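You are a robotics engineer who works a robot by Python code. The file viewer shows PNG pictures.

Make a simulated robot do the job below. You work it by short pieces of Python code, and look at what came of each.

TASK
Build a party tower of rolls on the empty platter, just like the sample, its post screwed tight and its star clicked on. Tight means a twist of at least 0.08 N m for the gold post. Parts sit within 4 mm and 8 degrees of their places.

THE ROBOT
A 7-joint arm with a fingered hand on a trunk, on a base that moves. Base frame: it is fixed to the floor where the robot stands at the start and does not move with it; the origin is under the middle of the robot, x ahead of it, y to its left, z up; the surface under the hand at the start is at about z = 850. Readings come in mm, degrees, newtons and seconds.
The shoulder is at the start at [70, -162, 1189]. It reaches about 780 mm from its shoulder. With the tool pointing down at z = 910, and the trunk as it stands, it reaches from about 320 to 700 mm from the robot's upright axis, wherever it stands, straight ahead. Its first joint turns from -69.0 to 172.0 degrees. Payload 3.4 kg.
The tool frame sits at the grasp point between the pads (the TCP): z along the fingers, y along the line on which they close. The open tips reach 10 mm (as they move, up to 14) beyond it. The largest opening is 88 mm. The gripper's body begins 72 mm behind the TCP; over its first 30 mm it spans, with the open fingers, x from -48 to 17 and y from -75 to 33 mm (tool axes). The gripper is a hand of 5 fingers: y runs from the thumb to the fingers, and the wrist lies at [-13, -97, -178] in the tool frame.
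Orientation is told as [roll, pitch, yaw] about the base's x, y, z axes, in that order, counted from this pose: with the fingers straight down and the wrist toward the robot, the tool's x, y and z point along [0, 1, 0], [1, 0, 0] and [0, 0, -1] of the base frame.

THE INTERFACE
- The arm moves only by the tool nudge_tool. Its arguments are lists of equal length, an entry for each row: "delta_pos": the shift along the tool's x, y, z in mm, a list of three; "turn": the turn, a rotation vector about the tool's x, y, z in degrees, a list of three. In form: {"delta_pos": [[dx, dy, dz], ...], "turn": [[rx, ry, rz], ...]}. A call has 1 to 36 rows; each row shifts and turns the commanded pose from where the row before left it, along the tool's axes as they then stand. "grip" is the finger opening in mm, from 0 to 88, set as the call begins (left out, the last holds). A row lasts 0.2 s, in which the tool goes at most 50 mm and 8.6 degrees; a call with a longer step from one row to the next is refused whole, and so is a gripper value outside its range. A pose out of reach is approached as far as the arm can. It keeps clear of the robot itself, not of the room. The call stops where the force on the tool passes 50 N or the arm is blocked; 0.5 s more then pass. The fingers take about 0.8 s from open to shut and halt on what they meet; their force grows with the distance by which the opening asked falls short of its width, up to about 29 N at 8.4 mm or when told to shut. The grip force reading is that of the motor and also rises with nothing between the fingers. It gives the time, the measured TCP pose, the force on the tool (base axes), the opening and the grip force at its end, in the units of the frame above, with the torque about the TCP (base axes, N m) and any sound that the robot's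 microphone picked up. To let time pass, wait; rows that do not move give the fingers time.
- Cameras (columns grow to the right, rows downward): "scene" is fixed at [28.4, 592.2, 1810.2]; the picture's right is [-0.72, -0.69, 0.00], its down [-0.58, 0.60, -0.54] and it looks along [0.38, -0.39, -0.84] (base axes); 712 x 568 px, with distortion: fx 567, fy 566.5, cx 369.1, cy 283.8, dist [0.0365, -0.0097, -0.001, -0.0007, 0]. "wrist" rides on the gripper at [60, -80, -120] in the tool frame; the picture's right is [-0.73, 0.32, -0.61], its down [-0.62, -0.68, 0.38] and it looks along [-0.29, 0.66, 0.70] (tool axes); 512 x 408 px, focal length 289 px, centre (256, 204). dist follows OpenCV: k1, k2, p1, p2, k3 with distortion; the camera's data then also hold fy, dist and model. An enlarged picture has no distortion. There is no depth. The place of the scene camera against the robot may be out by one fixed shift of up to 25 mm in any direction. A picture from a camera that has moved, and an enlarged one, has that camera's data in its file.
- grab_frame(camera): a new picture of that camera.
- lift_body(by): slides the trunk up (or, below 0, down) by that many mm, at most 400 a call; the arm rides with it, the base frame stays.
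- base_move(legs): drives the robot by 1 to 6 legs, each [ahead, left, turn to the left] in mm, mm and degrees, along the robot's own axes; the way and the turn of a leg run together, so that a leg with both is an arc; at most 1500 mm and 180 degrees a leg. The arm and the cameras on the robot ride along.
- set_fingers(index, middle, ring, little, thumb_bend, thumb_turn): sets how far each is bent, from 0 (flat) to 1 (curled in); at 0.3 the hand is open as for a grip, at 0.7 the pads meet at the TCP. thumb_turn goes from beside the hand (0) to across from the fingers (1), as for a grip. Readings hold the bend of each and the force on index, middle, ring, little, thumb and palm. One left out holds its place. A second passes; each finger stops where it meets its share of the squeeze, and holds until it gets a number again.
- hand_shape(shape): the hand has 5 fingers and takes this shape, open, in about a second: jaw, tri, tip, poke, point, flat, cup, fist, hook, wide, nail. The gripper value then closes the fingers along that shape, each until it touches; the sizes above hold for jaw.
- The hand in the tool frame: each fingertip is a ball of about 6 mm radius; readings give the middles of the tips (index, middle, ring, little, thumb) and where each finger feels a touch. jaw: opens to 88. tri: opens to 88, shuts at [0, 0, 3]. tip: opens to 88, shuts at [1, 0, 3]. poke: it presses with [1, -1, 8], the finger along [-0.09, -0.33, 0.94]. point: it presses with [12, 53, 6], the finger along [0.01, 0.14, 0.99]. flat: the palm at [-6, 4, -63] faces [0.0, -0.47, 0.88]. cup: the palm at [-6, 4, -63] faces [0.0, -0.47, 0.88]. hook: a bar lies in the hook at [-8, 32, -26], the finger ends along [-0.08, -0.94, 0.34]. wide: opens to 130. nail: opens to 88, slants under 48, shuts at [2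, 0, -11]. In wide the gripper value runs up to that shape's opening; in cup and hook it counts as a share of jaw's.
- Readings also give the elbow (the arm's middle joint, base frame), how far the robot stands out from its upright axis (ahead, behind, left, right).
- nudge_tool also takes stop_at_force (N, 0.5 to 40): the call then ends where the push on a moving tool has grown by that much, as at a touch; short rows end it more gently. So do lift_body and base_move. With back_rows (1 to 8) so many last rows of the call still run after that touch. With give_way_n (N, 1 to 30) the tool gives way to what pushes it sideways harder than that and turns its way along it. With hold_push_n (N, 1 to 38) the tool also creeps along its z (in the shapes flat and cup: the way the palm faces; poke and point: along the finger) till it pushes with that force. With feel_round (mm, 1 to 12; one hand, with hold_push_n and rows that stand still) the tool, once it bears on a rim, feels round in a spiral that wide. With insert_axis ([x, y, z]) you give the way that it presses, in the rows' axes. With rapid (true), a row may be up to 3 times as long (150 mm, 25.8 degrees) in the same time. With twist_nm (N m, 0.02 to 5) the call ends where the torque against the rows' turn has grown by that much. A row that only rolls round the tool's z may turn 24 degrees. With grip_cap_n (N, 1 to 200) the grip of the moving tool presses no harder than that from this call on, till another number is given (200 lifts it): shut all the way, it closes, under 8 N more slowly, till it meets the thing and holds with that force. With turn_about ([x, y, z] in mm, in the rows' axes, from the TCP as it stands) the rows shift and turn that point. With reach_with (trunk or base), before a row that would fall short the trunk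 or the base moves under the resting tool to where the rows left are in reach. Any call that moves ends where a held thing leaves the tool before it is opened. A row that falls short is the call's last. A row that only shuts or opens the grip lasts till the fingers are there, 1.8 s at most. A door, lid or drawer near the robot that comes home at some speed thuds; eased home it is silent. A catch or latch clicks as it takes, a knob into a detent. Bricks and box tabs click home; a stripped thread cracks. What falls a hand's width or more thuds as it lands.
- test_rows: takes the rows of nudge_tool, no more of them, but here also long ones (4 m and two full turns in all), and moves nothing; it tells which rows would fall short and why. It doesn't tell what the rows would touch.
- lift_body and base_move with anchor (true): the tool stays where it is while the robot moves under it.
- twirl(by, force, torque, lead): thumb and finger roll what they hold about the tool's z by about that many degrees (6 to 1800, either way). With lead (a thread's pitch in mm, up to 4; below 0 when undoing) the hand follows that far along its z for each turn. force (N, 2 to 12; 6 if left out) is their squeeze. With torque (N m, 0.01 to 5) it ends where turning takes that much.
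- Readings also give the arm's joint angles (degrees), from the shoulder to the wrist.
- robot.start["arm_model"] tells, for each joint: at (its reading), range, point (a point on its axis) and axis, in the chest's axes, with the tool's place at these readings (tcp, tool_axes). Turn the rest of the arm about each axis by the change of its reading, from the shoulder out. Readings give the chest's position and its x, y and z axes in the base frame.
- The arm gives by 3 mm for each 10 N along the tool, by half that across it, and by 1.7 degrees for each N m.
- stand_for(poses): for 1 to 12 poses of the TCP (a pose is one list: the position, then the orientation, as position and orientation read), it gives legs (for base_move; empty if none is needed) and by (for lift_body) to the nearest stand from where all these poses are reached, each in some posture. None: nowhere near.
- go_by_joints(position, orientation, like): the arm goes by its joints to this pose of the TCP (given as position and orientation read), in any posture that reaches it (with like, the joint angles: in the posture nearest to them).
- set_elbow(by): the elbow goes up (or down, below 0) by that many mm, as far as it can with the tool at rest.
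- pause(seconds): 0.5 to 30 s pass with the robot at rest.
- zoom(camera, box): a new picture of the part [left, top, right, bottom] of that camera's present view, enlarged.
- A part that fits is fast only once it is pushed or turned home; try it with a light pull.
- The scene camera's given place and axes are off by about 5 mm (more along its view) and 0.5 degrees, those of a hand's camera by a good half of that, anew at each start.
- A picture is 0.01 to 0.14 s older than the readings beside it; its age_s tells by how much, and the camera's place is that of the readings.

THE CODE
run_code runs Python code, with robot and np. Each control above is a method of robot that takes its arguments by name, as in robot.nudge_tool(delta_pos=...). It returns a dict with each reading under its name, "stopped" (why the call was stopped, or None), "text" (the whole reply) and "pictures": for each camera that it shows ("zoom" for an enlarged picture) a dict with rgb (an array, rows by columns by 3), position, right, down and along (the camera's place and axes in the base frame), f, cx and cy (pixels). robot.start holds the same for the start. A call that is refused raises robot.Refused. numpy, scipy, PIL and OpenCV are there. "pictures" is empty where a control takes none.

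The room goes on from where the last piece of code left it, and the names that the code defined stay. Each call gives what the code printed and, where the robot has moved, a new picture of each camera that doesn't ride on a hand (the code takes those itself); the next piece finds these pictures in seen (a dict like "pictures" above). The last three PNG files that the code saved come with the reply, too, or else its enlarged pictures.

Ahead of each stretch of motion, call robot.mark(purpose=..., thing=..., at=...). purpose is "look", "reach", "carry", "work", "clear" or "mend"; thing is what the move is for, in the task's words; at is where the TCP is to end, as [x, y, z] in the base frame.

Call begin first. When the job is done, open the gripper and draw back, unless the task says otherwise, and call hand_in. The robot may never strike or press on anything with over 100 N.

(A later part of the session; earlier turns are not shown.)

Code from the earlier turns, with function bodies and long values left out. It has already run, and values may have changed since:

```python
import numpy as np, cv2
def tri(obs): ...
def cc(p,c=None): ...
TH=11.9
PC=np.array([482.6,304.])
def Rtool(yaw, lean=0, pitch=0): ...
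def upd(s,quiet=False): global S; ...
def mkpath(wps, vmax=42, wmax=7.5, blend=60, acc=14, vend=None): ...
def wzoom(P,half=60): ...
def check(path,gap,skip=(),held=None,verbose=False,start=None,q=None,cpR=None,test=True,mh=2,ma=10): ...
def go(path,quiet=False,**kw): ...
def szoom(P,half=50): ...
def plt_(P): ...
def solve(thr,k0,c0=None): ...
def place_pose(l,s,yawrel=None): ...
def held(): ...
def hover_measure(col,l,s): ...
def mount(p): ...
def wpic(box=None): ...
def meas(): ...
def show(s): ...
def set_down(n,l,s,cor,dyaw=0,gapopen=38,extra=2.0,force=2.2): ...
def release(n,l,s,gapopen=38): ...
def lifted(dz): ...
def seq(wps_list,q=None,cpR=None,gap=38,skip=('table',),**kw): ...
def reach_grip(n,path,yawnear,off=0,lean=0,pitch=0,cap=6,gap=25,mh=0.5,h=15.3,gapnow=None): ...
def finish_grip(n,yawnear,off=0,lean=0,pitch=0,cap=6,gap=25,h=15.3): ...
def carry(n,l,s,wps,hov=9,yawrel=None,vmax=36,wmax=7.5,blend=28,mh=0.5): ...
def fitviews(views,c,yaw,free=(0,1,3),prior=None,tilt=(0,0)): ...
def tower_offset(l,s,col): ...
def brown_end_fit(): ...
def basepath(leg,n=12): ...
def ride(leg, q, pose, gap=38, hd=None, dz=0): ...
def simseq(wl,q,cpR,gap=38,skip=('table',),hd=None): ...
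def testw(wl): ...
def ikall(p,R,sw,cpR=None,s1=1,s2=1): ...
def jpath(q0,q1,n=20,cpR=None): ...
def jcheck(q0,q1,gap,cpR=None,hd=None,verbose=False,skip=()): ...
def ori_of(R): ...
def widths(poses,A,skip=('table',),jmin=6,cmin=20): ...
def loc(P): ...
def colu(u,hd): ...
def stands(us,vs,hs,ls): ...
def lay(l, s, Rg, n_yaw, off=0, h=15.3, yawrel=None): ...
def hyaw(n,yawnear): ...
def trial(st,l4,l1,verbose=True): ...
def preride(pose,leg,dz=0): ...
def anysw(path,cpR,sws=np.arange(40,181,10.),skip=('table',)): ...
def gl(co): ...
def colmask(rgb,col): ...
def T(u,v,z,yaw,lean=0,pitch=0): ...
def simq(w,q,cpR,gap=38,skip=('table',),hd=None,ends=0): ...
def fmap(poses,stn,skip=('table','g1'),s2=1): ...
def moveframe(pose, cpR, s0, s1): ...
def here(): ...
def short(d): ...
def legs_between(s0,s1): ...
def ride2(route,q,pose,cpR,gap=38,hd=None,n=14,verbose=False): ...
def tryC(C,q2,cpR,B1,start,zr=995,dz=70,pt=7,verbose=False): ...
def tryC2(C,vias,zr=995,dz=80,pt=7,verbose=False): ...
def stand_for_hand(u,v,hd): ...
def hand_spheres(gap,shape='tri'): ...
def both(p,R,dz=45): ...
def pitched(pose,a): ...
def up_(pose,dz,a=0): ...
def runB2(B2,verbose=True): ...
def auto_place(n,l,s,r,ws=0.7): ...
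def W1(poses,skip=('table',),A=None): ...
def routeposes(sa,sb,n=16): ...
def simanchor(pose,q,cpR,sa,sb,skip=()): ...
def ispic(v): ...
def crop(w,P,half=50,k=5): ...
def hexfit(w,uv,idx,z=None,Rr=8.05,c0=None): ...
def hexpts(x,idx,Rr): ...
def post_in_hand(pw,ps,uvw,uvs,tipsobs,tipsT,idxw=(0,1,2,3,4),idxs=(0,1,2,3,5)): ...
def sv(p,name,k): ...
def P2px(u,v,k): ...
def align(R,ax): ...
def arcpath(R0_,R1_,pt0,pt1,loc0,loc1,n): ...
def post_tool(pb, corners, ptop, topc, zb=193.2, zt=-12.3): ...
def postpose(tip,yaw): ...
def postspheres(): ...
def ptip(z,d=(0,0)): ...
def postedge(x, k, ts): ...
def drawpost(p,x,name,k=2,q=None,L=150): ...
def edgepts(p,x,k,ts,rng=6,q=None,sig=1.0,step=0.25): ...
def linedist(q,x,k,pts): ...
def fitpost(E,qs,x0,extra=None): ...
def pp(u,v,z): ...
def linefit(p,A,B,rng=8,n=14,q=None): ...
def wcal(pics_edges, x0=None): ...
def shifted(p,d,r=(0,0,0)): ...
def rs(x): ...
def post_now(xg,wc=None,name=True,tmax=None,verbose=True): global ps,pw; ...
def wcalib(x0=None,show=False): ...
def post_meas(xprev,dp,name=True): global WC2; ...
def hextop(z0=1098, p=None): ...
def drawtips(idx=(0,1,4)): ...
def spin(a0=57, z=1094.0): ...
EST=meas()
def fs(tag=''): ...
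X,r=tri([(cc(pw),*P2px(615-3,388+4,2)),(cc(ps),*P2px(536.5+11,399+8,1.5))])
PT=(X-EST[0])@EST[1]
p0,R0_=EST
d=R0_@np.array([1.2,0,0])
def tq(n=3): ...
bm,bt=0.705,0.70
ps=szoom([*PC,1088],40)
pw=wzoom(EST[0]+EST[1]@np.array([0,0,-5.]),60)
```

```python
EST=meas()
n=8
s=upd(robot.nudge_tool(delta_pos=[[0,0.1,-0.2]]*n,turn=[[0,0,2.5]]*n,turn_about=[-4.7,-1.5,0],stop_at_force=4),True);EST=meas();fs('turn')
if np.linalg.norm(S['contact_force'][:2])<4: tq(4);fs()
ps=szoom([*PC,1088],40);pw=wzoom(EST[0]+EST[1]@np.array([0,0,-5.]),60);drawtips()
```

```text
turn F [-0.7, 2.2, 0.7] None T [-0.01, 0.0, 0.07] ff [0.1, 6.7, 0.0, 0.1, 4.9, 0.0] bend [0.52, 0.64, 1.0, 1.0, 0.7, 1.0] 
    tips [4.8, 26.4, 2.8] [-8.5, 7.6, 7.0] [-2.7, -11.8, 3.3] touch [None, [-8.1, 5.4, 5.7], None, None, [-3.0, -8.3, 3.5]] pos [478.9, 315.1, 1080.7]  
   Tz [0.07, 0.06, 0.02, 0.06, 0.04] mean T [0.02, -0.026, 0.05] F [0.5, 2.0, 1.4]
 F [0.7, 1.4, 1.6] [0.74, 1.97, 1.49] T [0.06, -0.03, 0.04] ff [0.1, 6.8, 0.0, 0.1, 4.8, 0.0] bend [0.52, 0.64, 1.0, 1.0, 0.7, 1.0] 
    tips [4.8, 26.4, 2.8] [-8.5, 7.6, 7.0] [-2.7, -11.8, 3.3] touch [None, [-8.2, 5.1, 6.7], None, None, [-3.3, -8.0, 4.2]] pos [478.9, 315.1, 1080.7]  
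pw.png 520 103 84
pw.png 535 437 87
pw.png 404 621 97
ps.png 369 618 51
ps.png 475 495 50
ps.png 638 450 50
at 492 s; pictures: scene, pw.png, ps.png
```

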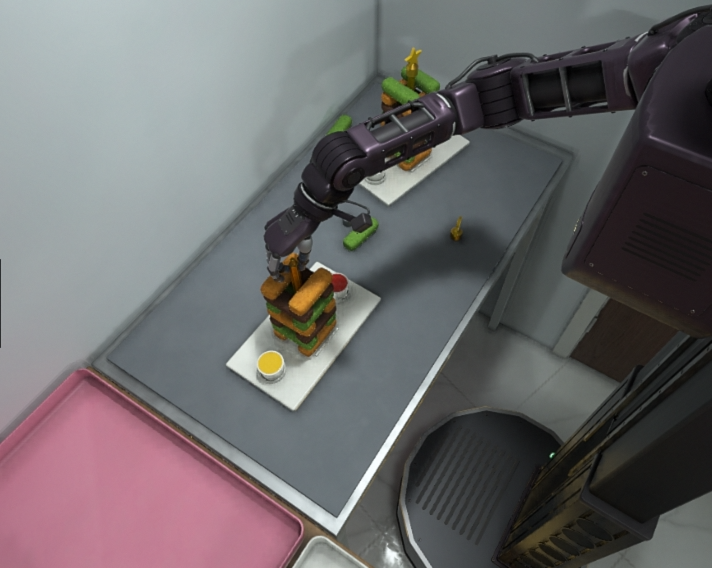

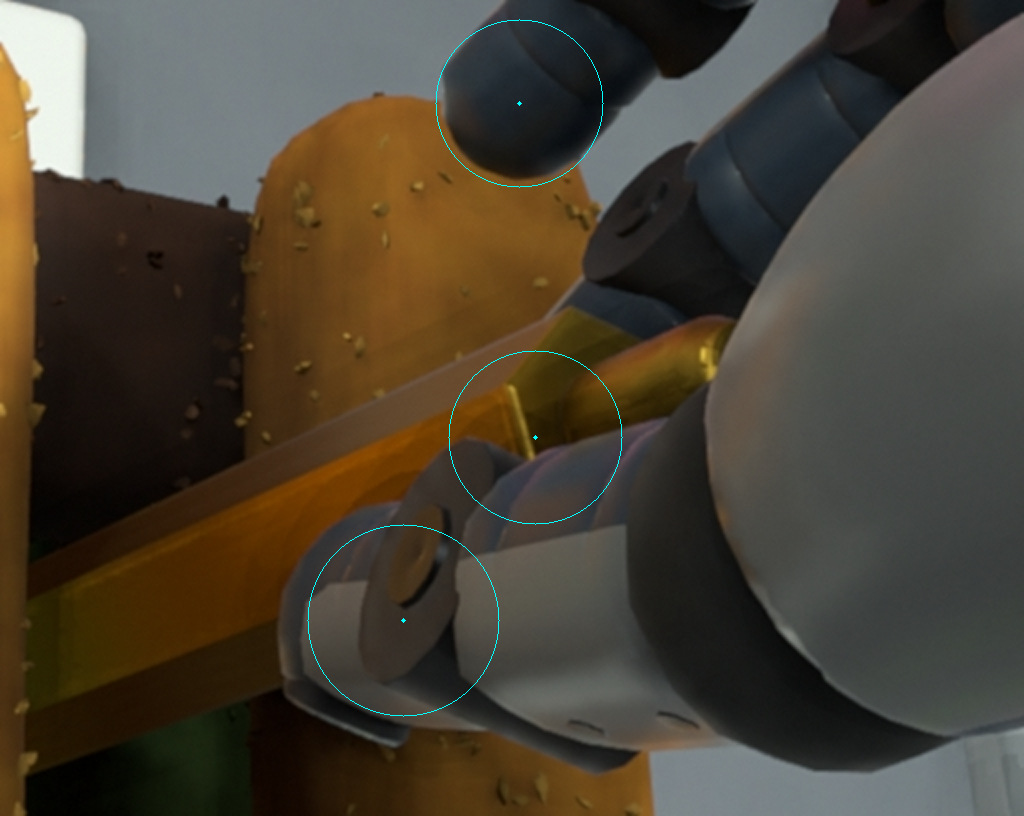

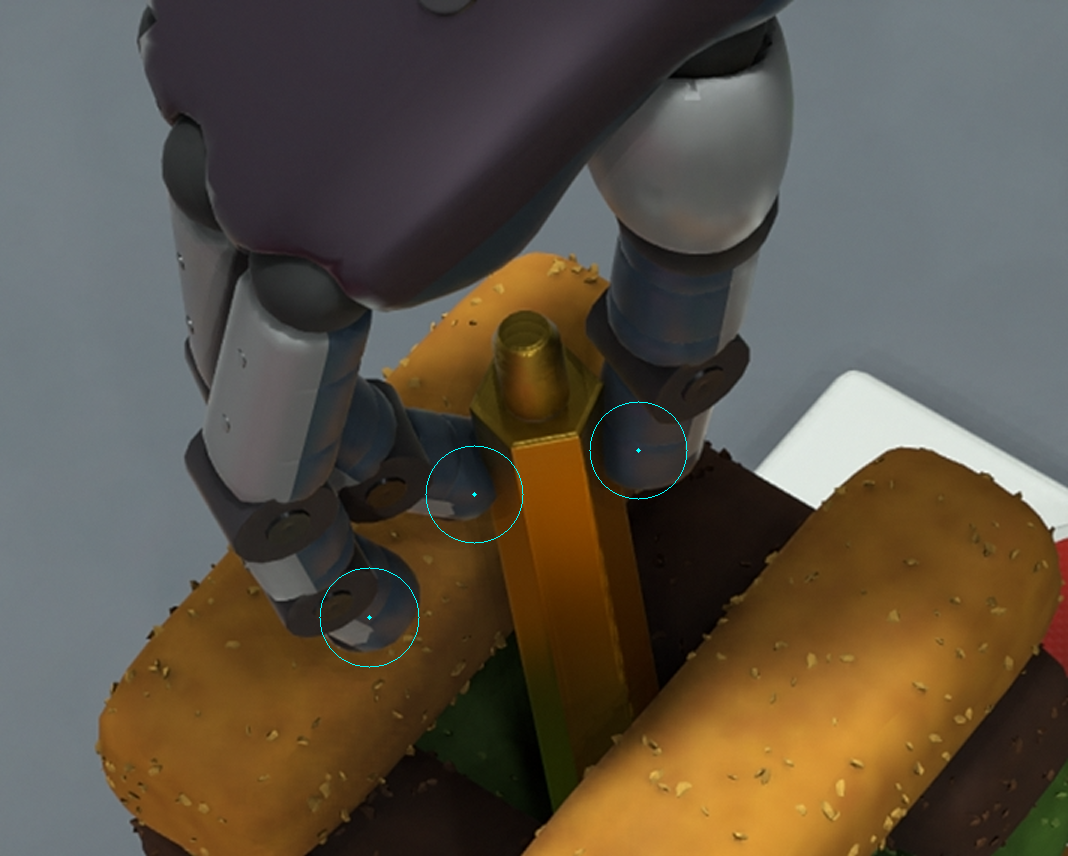

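```python
n=6
s=upd(robot.nudge_tool(delta_pos=[[0,0.15,-0.1]]*n,turn=[[0,0,2.5]]*n,turn_about=[-5.2,-2.0,0],stop_at_force=4),True);EST=meas();fs('turn')
if np.linalg.norm(S['contact_force'][:2])<4: tq(5);fs()
ps=szoom([*PC,1088],40);pw=wzoom(EST[0]+EST[1]@np.array([0,0,-5.]),60);drawtips()
```

```text
turn F [2.1, -0.8, 0.5] None T [-0.03, 0.02, 0.0] ff [0.0, 4.3, 0.0, 0.1, 4.4, 0.0] bend [0.52, 0.67, 1.0, 1.0, 0.71, 1.0] 
    tips [4.8, 26.4, 2.8] [-9.0, 5.6, 5.5] [-1.4, -11.3, 5.5] touch [None, [-5.9, 4.0, 5.9], None, None, [-0.8, -8.1, 4.7]] pos [482.1, 313.1, 1081.7]  
   Tz [0.0, 0.0, 0.02, 0.01, 0.01, 0.03] mean T [-0.01, -0.003, 0.012] F [1.9, -2.1, 0.6]
 F [2.2, -1.9, 0.9] [1.69, -2.0, 0.37] T [-0.02, 0.0, 0.03] ff [0.0, 4.8, 0.1, 0.0, 4.8, 0.0] bend [0.52, 0.67, 1.0, 1.0, 0.7, 1.0] 
    tips [4.8, 26.4, 2.8] [-9.0, 5.6, 5.5] [-1.4, -11.3, 5.5] touch [None, [-6.1, 4.0, 6.0], None, None, [-0.7, -8.8, 5.5]] pos [482.1, 313.2, 1081.7]  
pw.png 520 103 84
pw.png 545 460 88
pw.png 371 610 96
ps.png 332 552 50
ps.png 491 440 50
ps.png 639 465 50
at 497 s; pictures: scene, pw.png, ps.png
```

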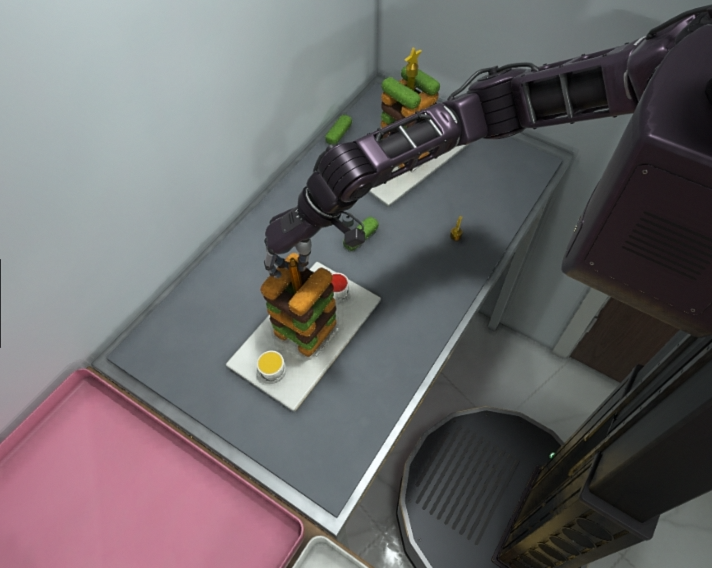

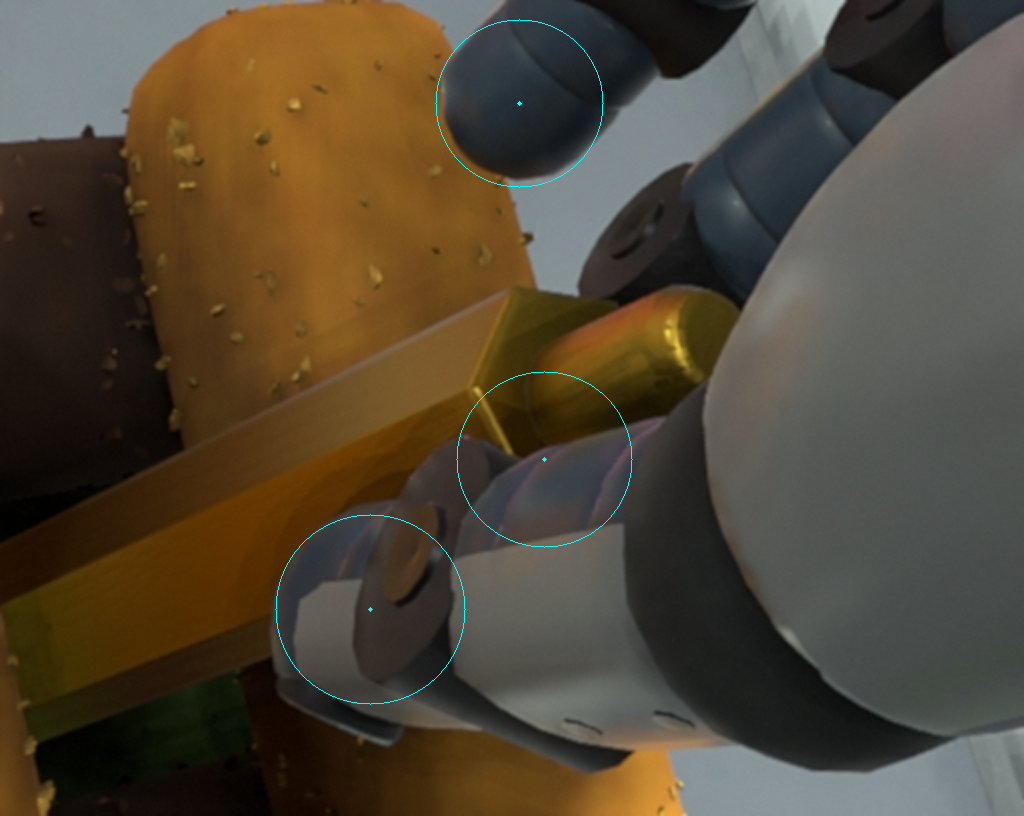

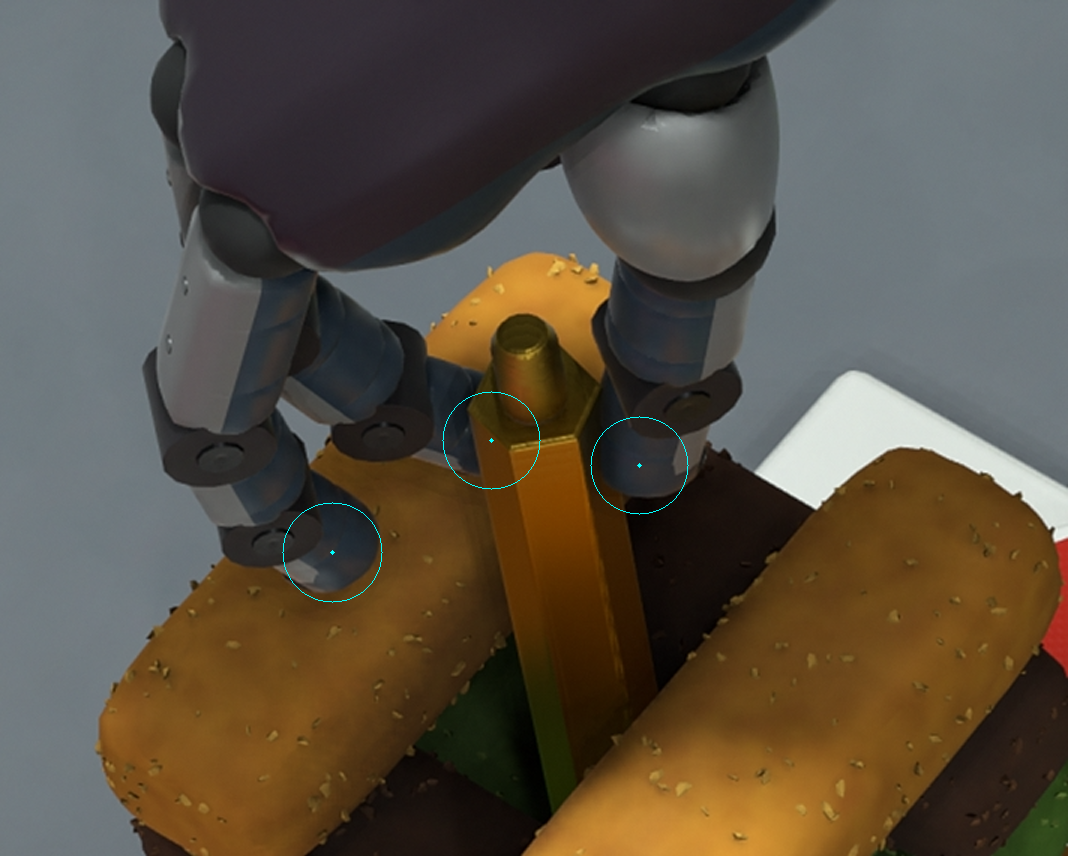

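```python
for dz in (3,3,3):
    sx=0.9
    s=upd(robot.nudge_tool(delta_pos=[[sx/2,0,-dz/2]]*2+[[0,0,0]]*3,turn=[[0,0,0]]*5),True);EST=meas();fs('pull')
    if np.linalg.norm(S['mean force'][:2])>3.5 or S['mean force'][2]<-6: break
ps=szoom([*PC,1088],40);pw=wzoom(EST[0]+EST[1]@np.array([0,0,-5.]),60);drawtips()
```

```text
pull F [1.9, -3.0, -4.1] [2.34, -2.4, -3.22] T [-0.03, -0.01, 0.01] ff [0.0, 5.3, 0.0, 0.0, 4.7, 0.1] bend [0.52, 0.67, 1.0, 1.0, 0.7, 1.0] 
    tips [4.8, 26.4, 2.8] [-9.7, 6.1, 6.1] [-1.0, -13.1, 5.1] touch [None, [-6.1, 4.2, 6.9], None, None, [-1.2, -8.0, 5.2]] pos [480.2, 313.4, 1082.3]  
pull F [2.8, -3.9, -4.4] [3.2, -3.08, -4.42] T [0.02, 0.0, -0.03] ff [0.1, 5.6, 0.0, 0.0, 3.8, 0.0] bend [0.52, 0.67, 1.0, 1.0, 0.7, 1.0] 
    tips [4.8, 26.4, 2.8] [-9.7, 6.1, 6.1] [-1.0, -13.1, 5.1] touch [None, [-6.2, 3.6, 6.0], None, None, [-1.1, -7.8, 5.8]] pos [481.1, 313.2, 1084.6]  
pw.png 520 103 84
pw.png 549 462 88
pw.png 359 630 97
ps.png 336 549 50
ps.png 491 436 50
ps.png 659 460 50
at 499 s; pictures: scene, pw.png, ps.png
```

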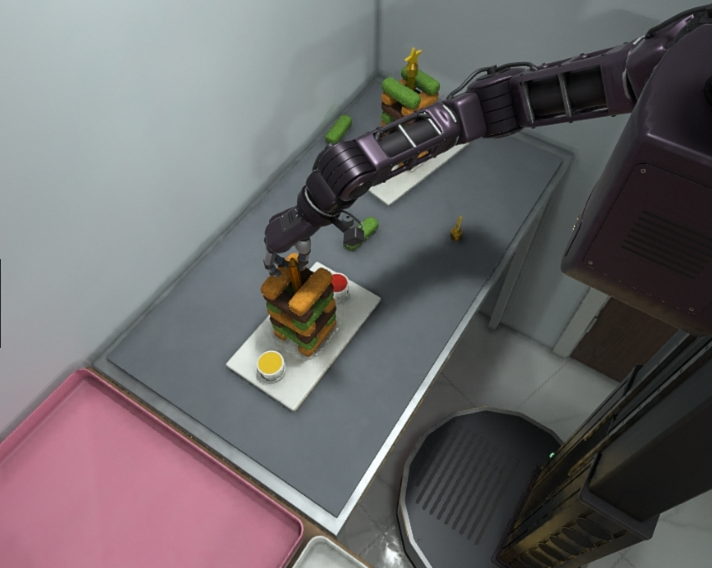

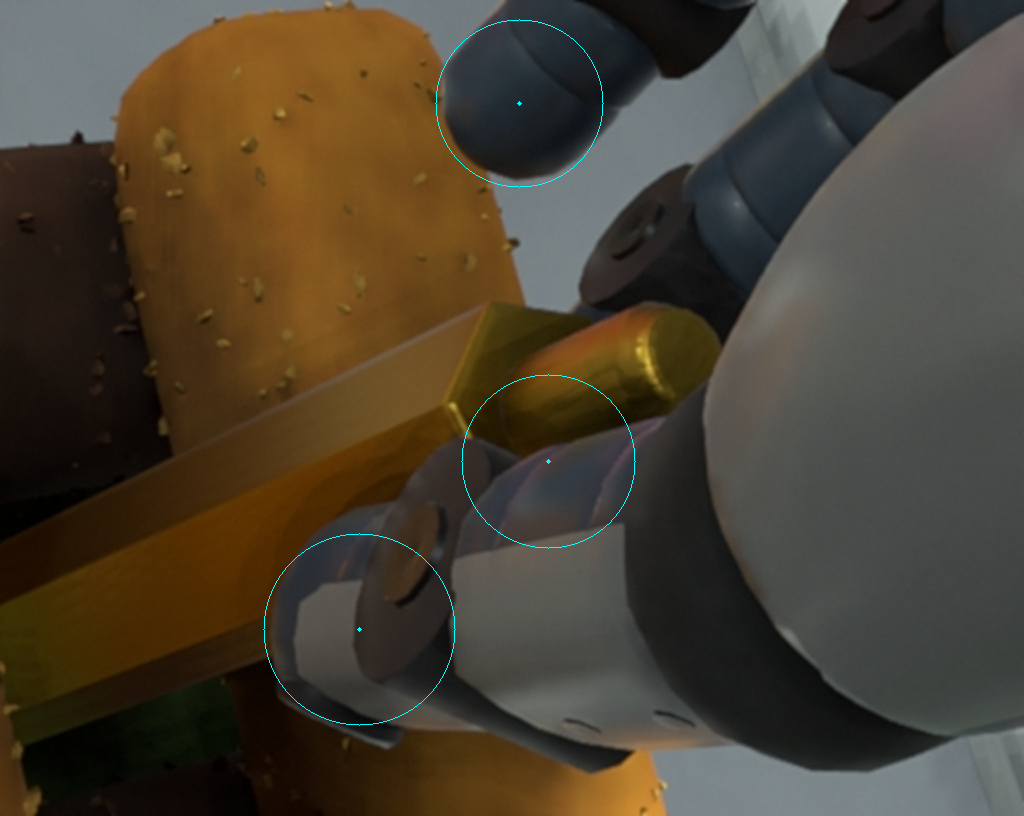

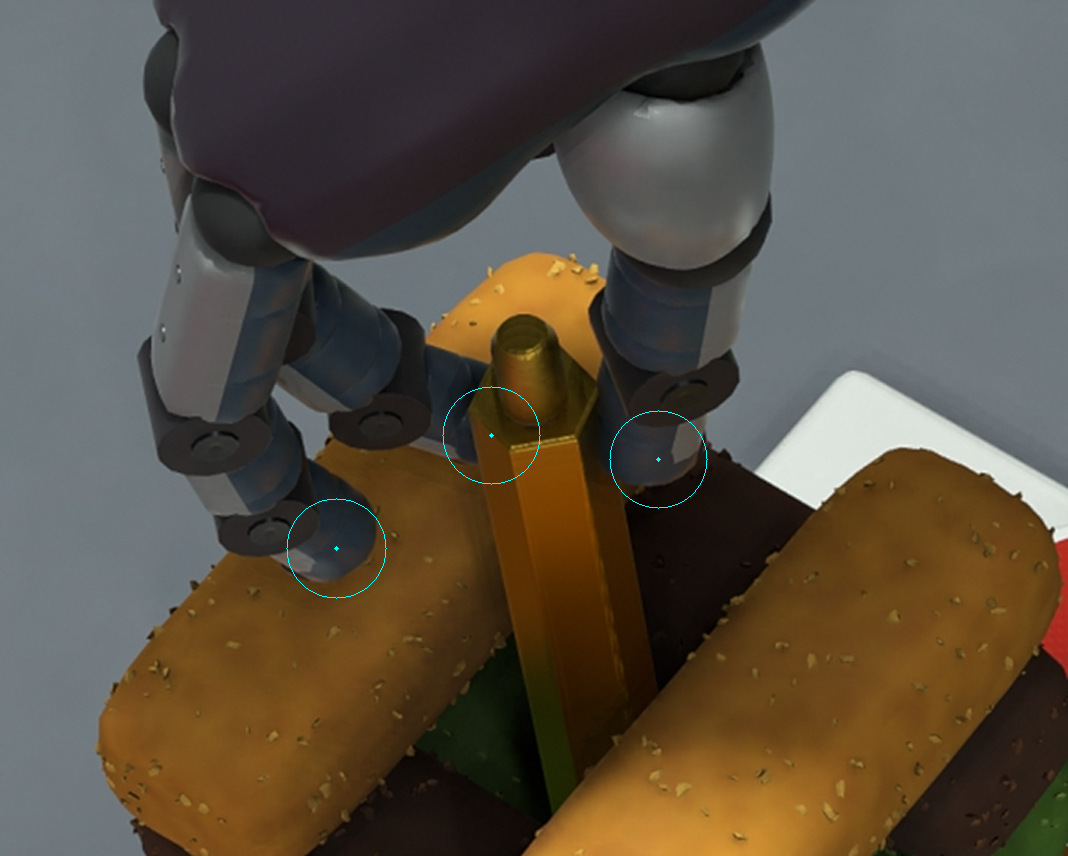

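```python
s=upd(robot.nudge_tool(delta_pos=[[0,0,0]]*2,turn=[[0,0,0]]*2,grip=30),True);EST=meas();fs('open')
PK=np.array([481.6,311.6])
def dpose(yaw,z=1079.5,x=-2.4,y=0.): 
    R=Rtool(TH+yaw);return (np.array([*PK,z])-R@np.array([x,y,0]),R)
print(EST[0],(np.array([*PK,1080])-EST[0])@EST[1])
path=mkpath([EST,dpose(60),dpose(80),dpose(98)],wmax=7.5,acc=18,blend=30)
if check(path,30,skip=('table',)): s=go(path)
ps=szoom([*PC,1088],40);pw=wzoom(EST[0]+EST[1]@np.array([0,0,-5.]),60);drawtips();print(S['fingertips'])
```

```text
open F [0.8, -0.9, -0.3] [1.14, -0.72, -1.45] T [-0.05, 0.01, 0.0] ff [0.0, 0.0, 0.0, 0.0, 0.0, 0.1] bend [0.56, 0.56, 0.95, 0.97, 0.56, 1.0] 
    tips [7.0, 20.5, 2.9] [-8.1, 20.2, 3.5] [0.1, -22.1, 3.5] touch None pos [478.4, 315.8, 1085.2]  
[ 478.5  315.5 1085.1] [-4.8 -1.6  5.1]
9 rows; hand (22.4, 'T6+1', 14, 2) arm (187.1, 'T6-1', 0, 0) held  ikerr 0.3 margins [22. 33.] q end [ 59.  10. -77.  67.  88. -59. -53.] sw 112
t 502.4 stop  | pos [478.9, 311.3, 1081.6] tb [ 532.8  205.9 1081.6] ori [-0.1, 0.0, 110.0] | F [0.2, -0.3, 0.5] gap 30.8 ff [0.0, 0.0, 0.1] False | q [58, 10, -76, 67, 87, -60, -53] sw 114 cz 1453.5
   err [-0.7 -0.7  1.5] [0.02, -0.1, 0.07]
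pw.png 465 156 86
pw.png 618 279 84
pw.png 304 745 102
ps.png 547 635 50
ps.png 437 593 50
ps.png 666 352 49
[[6.6, 20.1, 3.6], [-8.1, 20.2, 3.5], [-20.6, -6.2, -47.7], [-30.7, -6.2, -52.3], [0.1, -22.1, 3.5]]
at 502 s; pictures: scene, pw.png, ps.png
```

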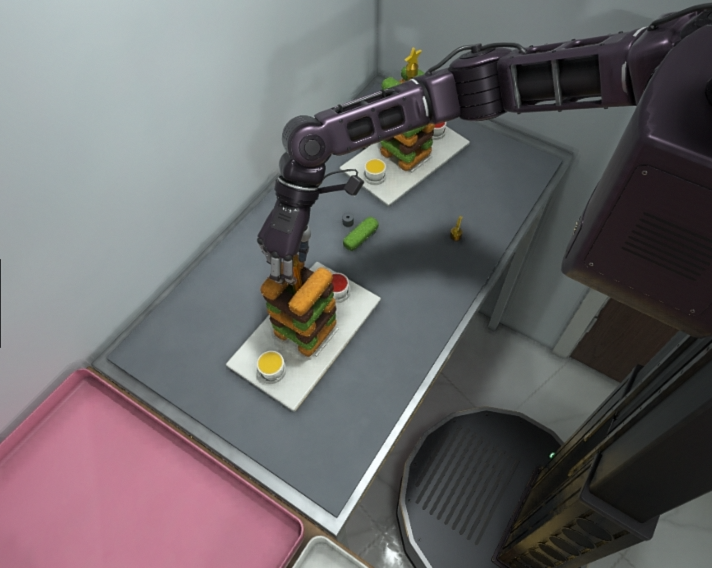

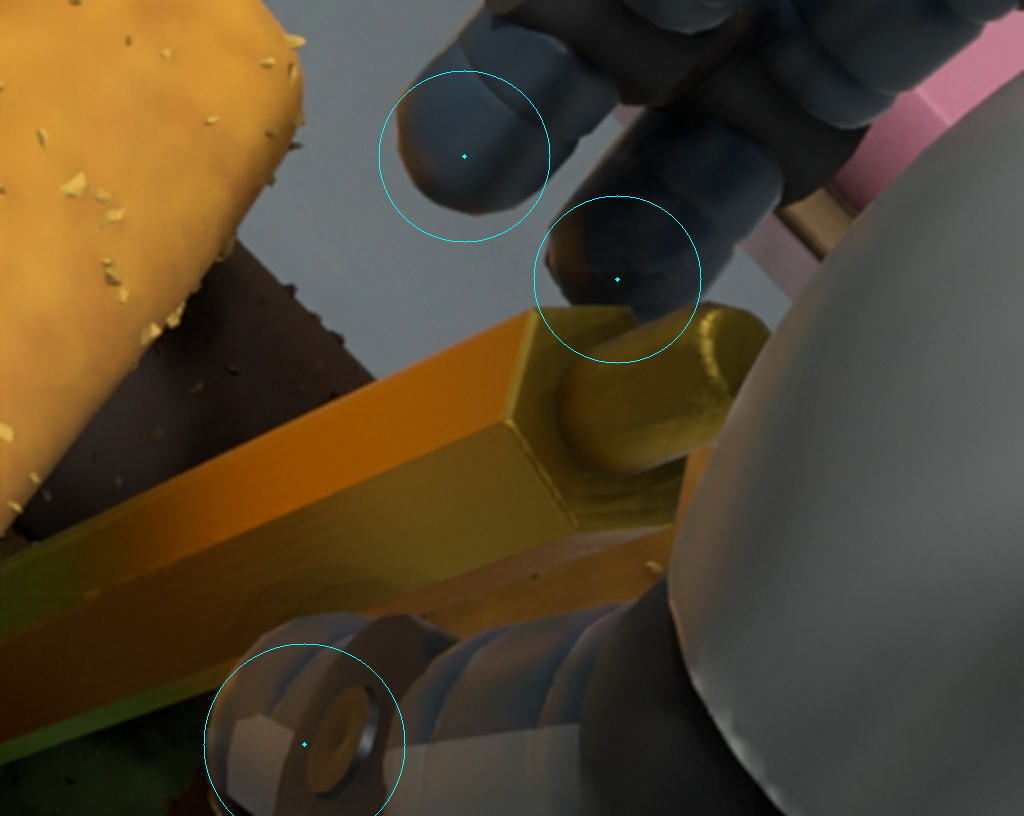

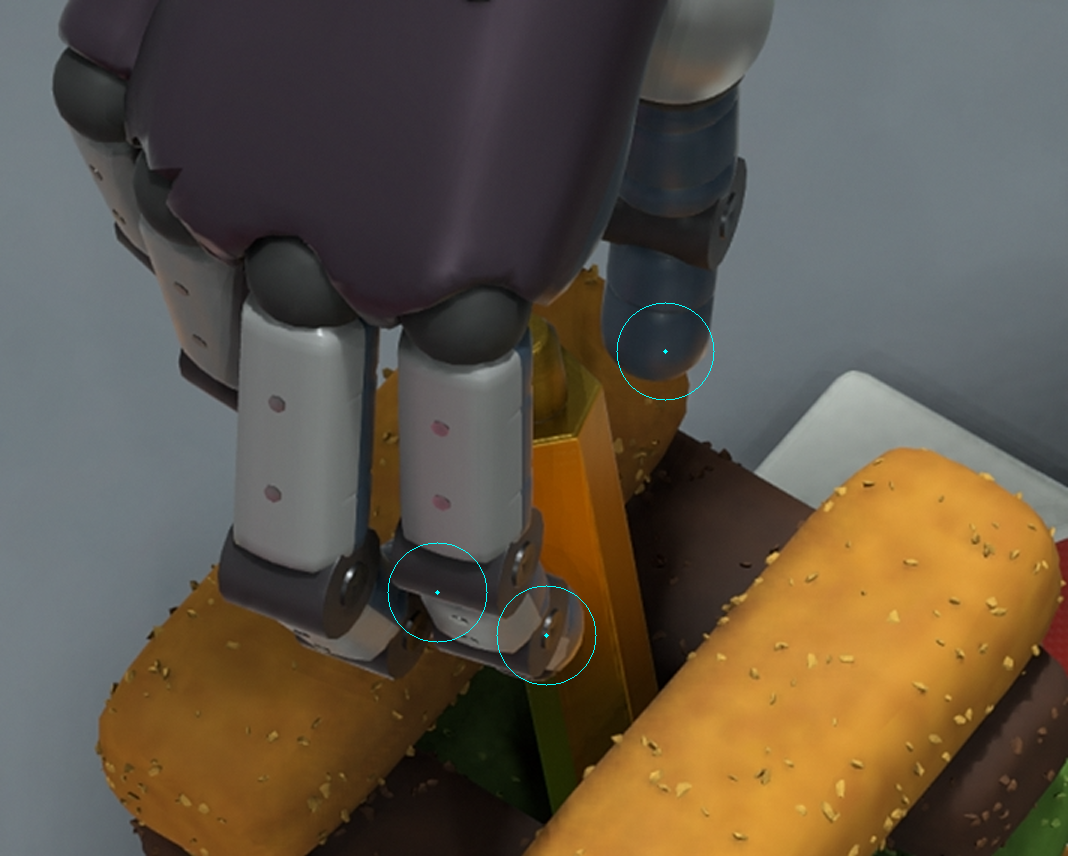

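```python
robot.mark(purpose='work',thing='gold post',at=EST[0].round(1).tolist())
def still(n=3,**kw):
    global EST
    s=upd(robot.nudge_tool(delta_pos=[[0,0,0]]*n,turn=[[0,0,0]]*n,**kw),True);EST=meas();return s
def ftool(): return (np.array(S.get('mean force',S['contact_force']))@EST[1]).round(1)
still(7,grip=4,grip_cap_n=8);fs('cap8');print('   F tool',ftool(),S['finger_gap'],S['gripper_force'])
ps=szoom([*PC,1088],40);pw=wzoom(EST[0]+EST[1]@np.array([0,0,-5.]),60);drawtips()
```

```text
cap8 F [-0.3, 0.0, 0.0] [0.18, -0.11, -0.11] T [0.02, 0.01, 0.03] ff [1.0, 4.1, 0.1, 0.1, 4.8, 0.0] bend [0.7, 0.65, 1.0, 1.0, 0.65, 1.0] 
    tips [6.5, 6.6, 4.0] [-7.2, 11.6, 2.9] [-0.3, -11.6, 2.1] touch [[1.6, 4.8, 2.6], [-5.4, 7.0, 2.0], None, None, [-0.2, -6.6, 1.8]] pos [479.2, 311.1, 1081.4]  
   F tool [-0.1 -0.2  0.1] 9.7 5.2
pw.png 393 309 91
pw.png 577 365 88
pw.png 387 593 98
ps.png 605 544 50
ps.png 483 531 50
ps.png 625 402 50
at 505 s; pictures: scene, pw.png, ps.png
```

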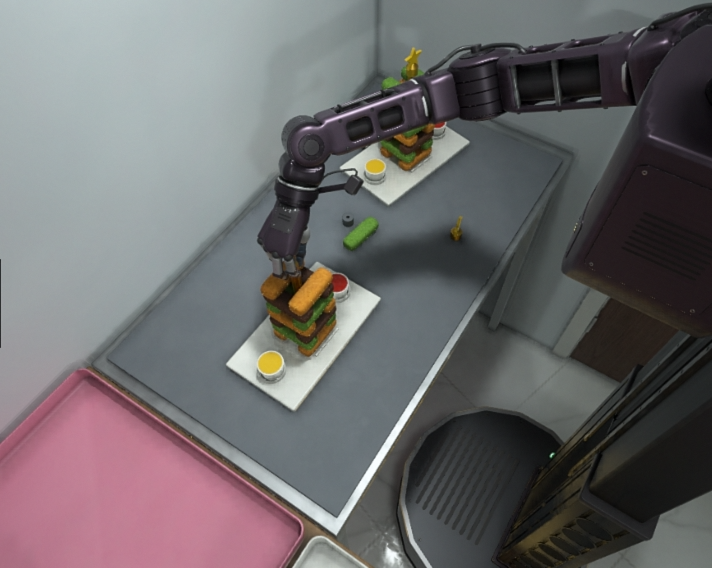

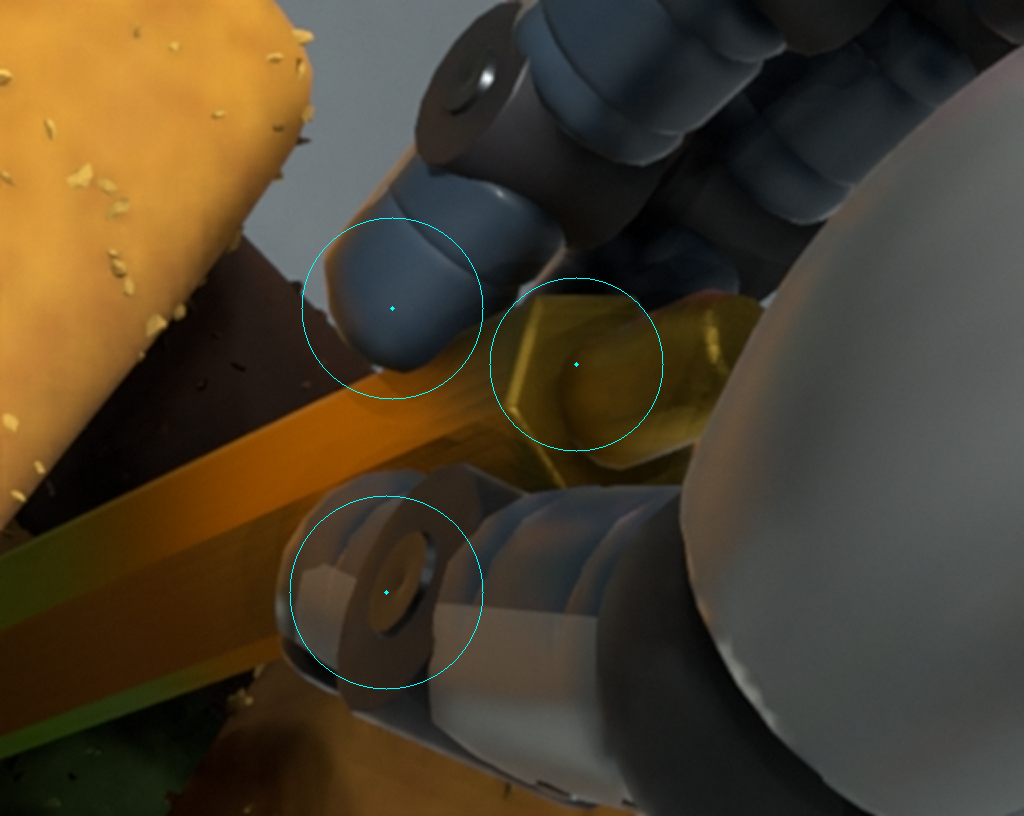

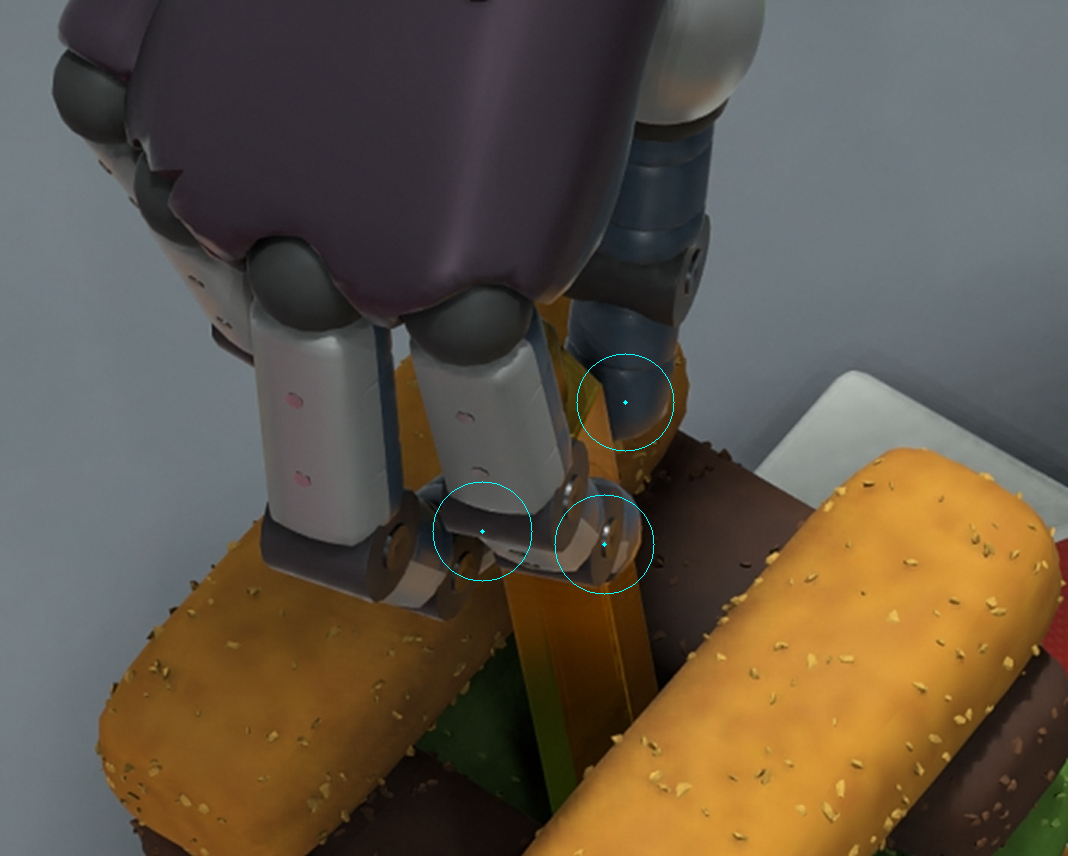

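```python
for cap in (13,19):
    still(3,grip_cap_n=cap);fs(f'cap{cap}');print('   F tool',ftool(),S['finger_gap'],S['gripper_force'])
    if np.linalg.norm(S['contact_force'][:2])>2.5 or S['fingertips'][1][1]<8: break
pw=wzoom(EST[0]+EST[1]@np.array([0,0,-5.]),60);ps=szoom([*PC,1088],40);drawtips()
```

```text
cap13 F [0.5, -1.1, -0.6] [0.14, -0.13, -0.12] T [0.0, -0.02, 0.05] ff [1.9, 5.6, 0.0, 0.0, 7.6, 0.1] bend [0.71, 0.66, 1.0, 1.0, 0.65, 1.0] 
    tips [7.3, 5.3, 2.4] [-8.0, 11.1, 3.2] [0.3, -11.2, 1.3] touch [[3.4, 3.4, 1.8], [-6.1, 8.1, 3.0], None, None, [-0.3, -7.0, 1.5]] pos [479.0, 310.9, 1081.3]  
   F tool [-0.1 -0.2  0.1] 9.8 9.0
cap19 F [0.6, -0.7, 0.2] [0.59, -0.65, -0.08] T [0.05, -0.01, 0.05] ff [2.8, 7.8, 0.0, 0.0, 11.2, 0.0] bend [0.71, 0.65, 1.0, 1.0, 0.65, 1.0] 
    tips [7.8, 4.7, 2.3] [-8.0, 11.1, 3.2] [0.3, -11.2, 1.3] touch [[2.5, 3.7, 1.9], [-6.6, 7.8, 2.9], None, None, [-0.2, -6.4, 2.4]] pos [479.6, 310.5, 1081.6]  
   F tool [-0.3 -0.8  0.1] 8.7 12.3
pw.png 383 312 93
pw.png 580 378 87
pw.png 389 579 98
ps.png 622 524 50
ps.png 481 523 50
ps.png 629 398 50
at 507 s; pictures: scene, pw.png, ps.png
```

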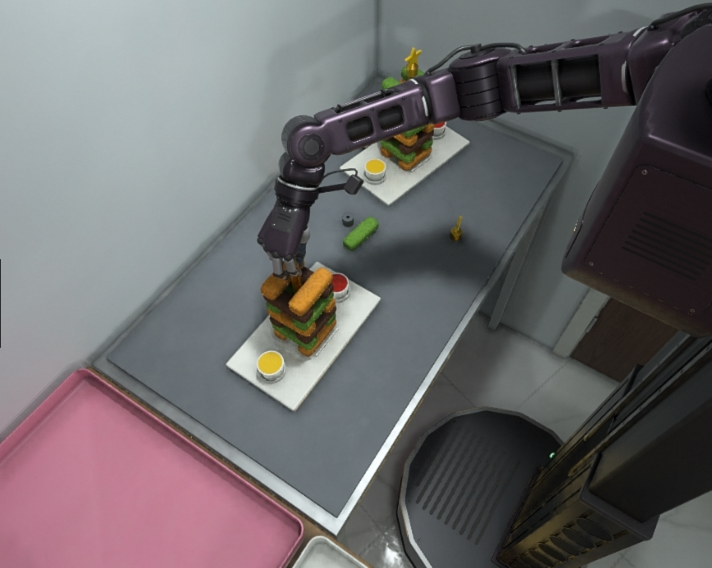

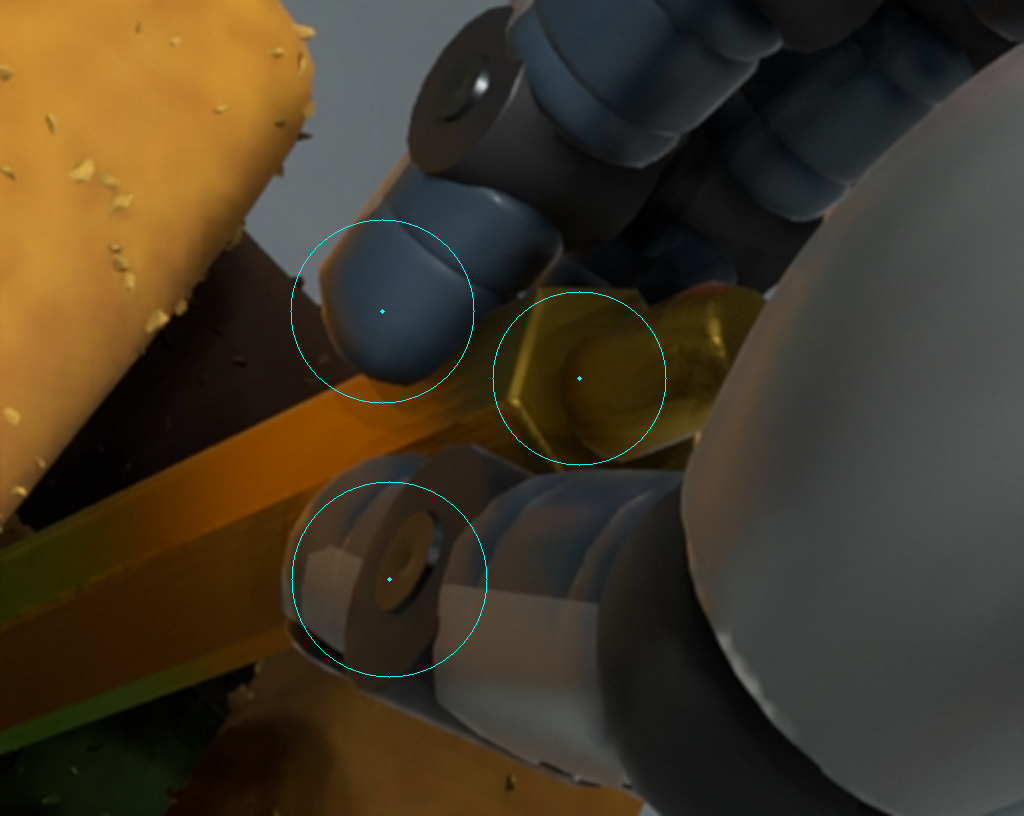

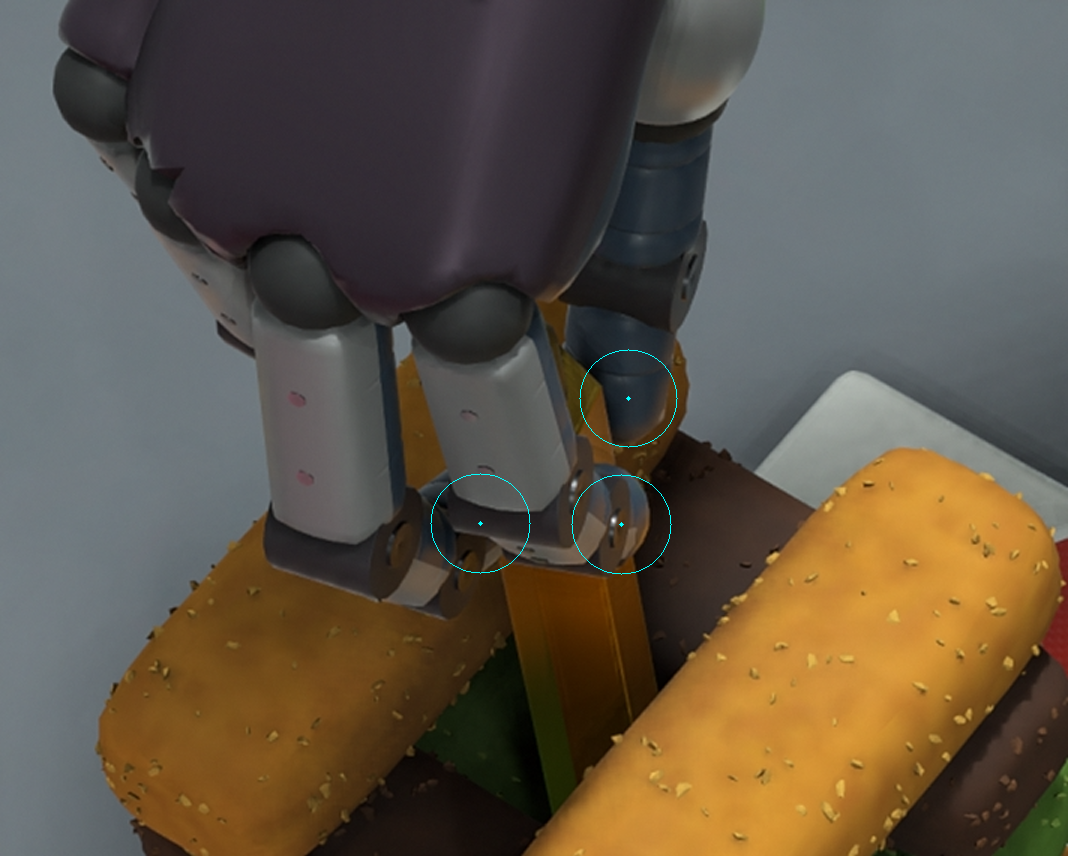

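```python
still(3,grip_cap_n=28);fs('cap28');print('   F tool',ftool(),S['finger_gap'],S['gripper_force'])
def turnstep(deg,n=4,shift=(0,0,0)):
    global EST
    s=upd(robot.nudge_tool(delta_pos=[(np.array(shift)/n).tolist()]*n+[[0,0,0]]*2,turn=[[0,0,deg/n]]*n+[[0,0,0]]*2,turn_about=[-3.8,0.3,0],stop_at_force=4),True);EST=meas();fs(f'turn {deg}');print('   F tool',ftool())
    if np.linalg.norm(S['contact_force'][:2])<3.5: tq(3)
if np.linalg.norm(S['contact_force'][:2])<2.8 and S['fingertips'][1][1]>8: turnstep(6)
pw=wzoom(EST[0]+EST[1]@np.array([0,0,-5.]),60);ps=szoom([*PC,1088],40);drawtips()
```

```text
cap28 F [0.4, -0.2, -0.3] [0.2, -0.28, 0.12] T [0.0, 0.01, -0.02] ff [2.8, 7.0, 0.0, 0.0, 8.3, 0.0] bend [0.71, 0.65, 1.0, 1.0, 0.65, 1.0] 
    tips [7.1, 5.5, 2.1] [-7.4, 12.0, 2.8] [0.3, -11.2, 1.3] touch [[2.4, 3.6, 2.5], [-5.9, 6.7, 3.0], None, None, [0.0, -7.4, 2.6]] pos [479.2, 310.9, 1081.8]  
   F tool [-0.1 -0.3 -0.1] 7.8 9.2
turn 6 F [-0.9, -1.6, -0.9] [-0.25, -1.46, 0.01] T [-0.03, -0.01, 0.04] ff [3.3, 6.4, 0.0, 0.0, 8.1, 0.1] bend [0.71, 0.65, 1.0, 1.0, 0.66, 1.0] 
    tips [6.8, 4.7, 2.1] [-7.9, 11.1, 3.5] [0.3, -11.2, 1.3] touch [[3.4, 4.0, 2.0], [-5.7, 8.0, 4.5], None, None, [-1.6, -7.2, 1.9]] pos [479.1, 311.0, 1082.1]  
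   F tool [ 0.6 -1.4 -0. ]
   Tz [0.04, 0.07, 0.01, 0.01] mean T [-0.015, 0.005, 0.032] F [-0.6, -1.5, 0.4]
pw.png 392 305 91
pw.png 576 379 87
pw.png 389 579 98
ps.png 599 547 50
ps.png 474 523 50
ps.png 634 409 50
at 511 s; pictures: scene, pw.png, ps.png
```

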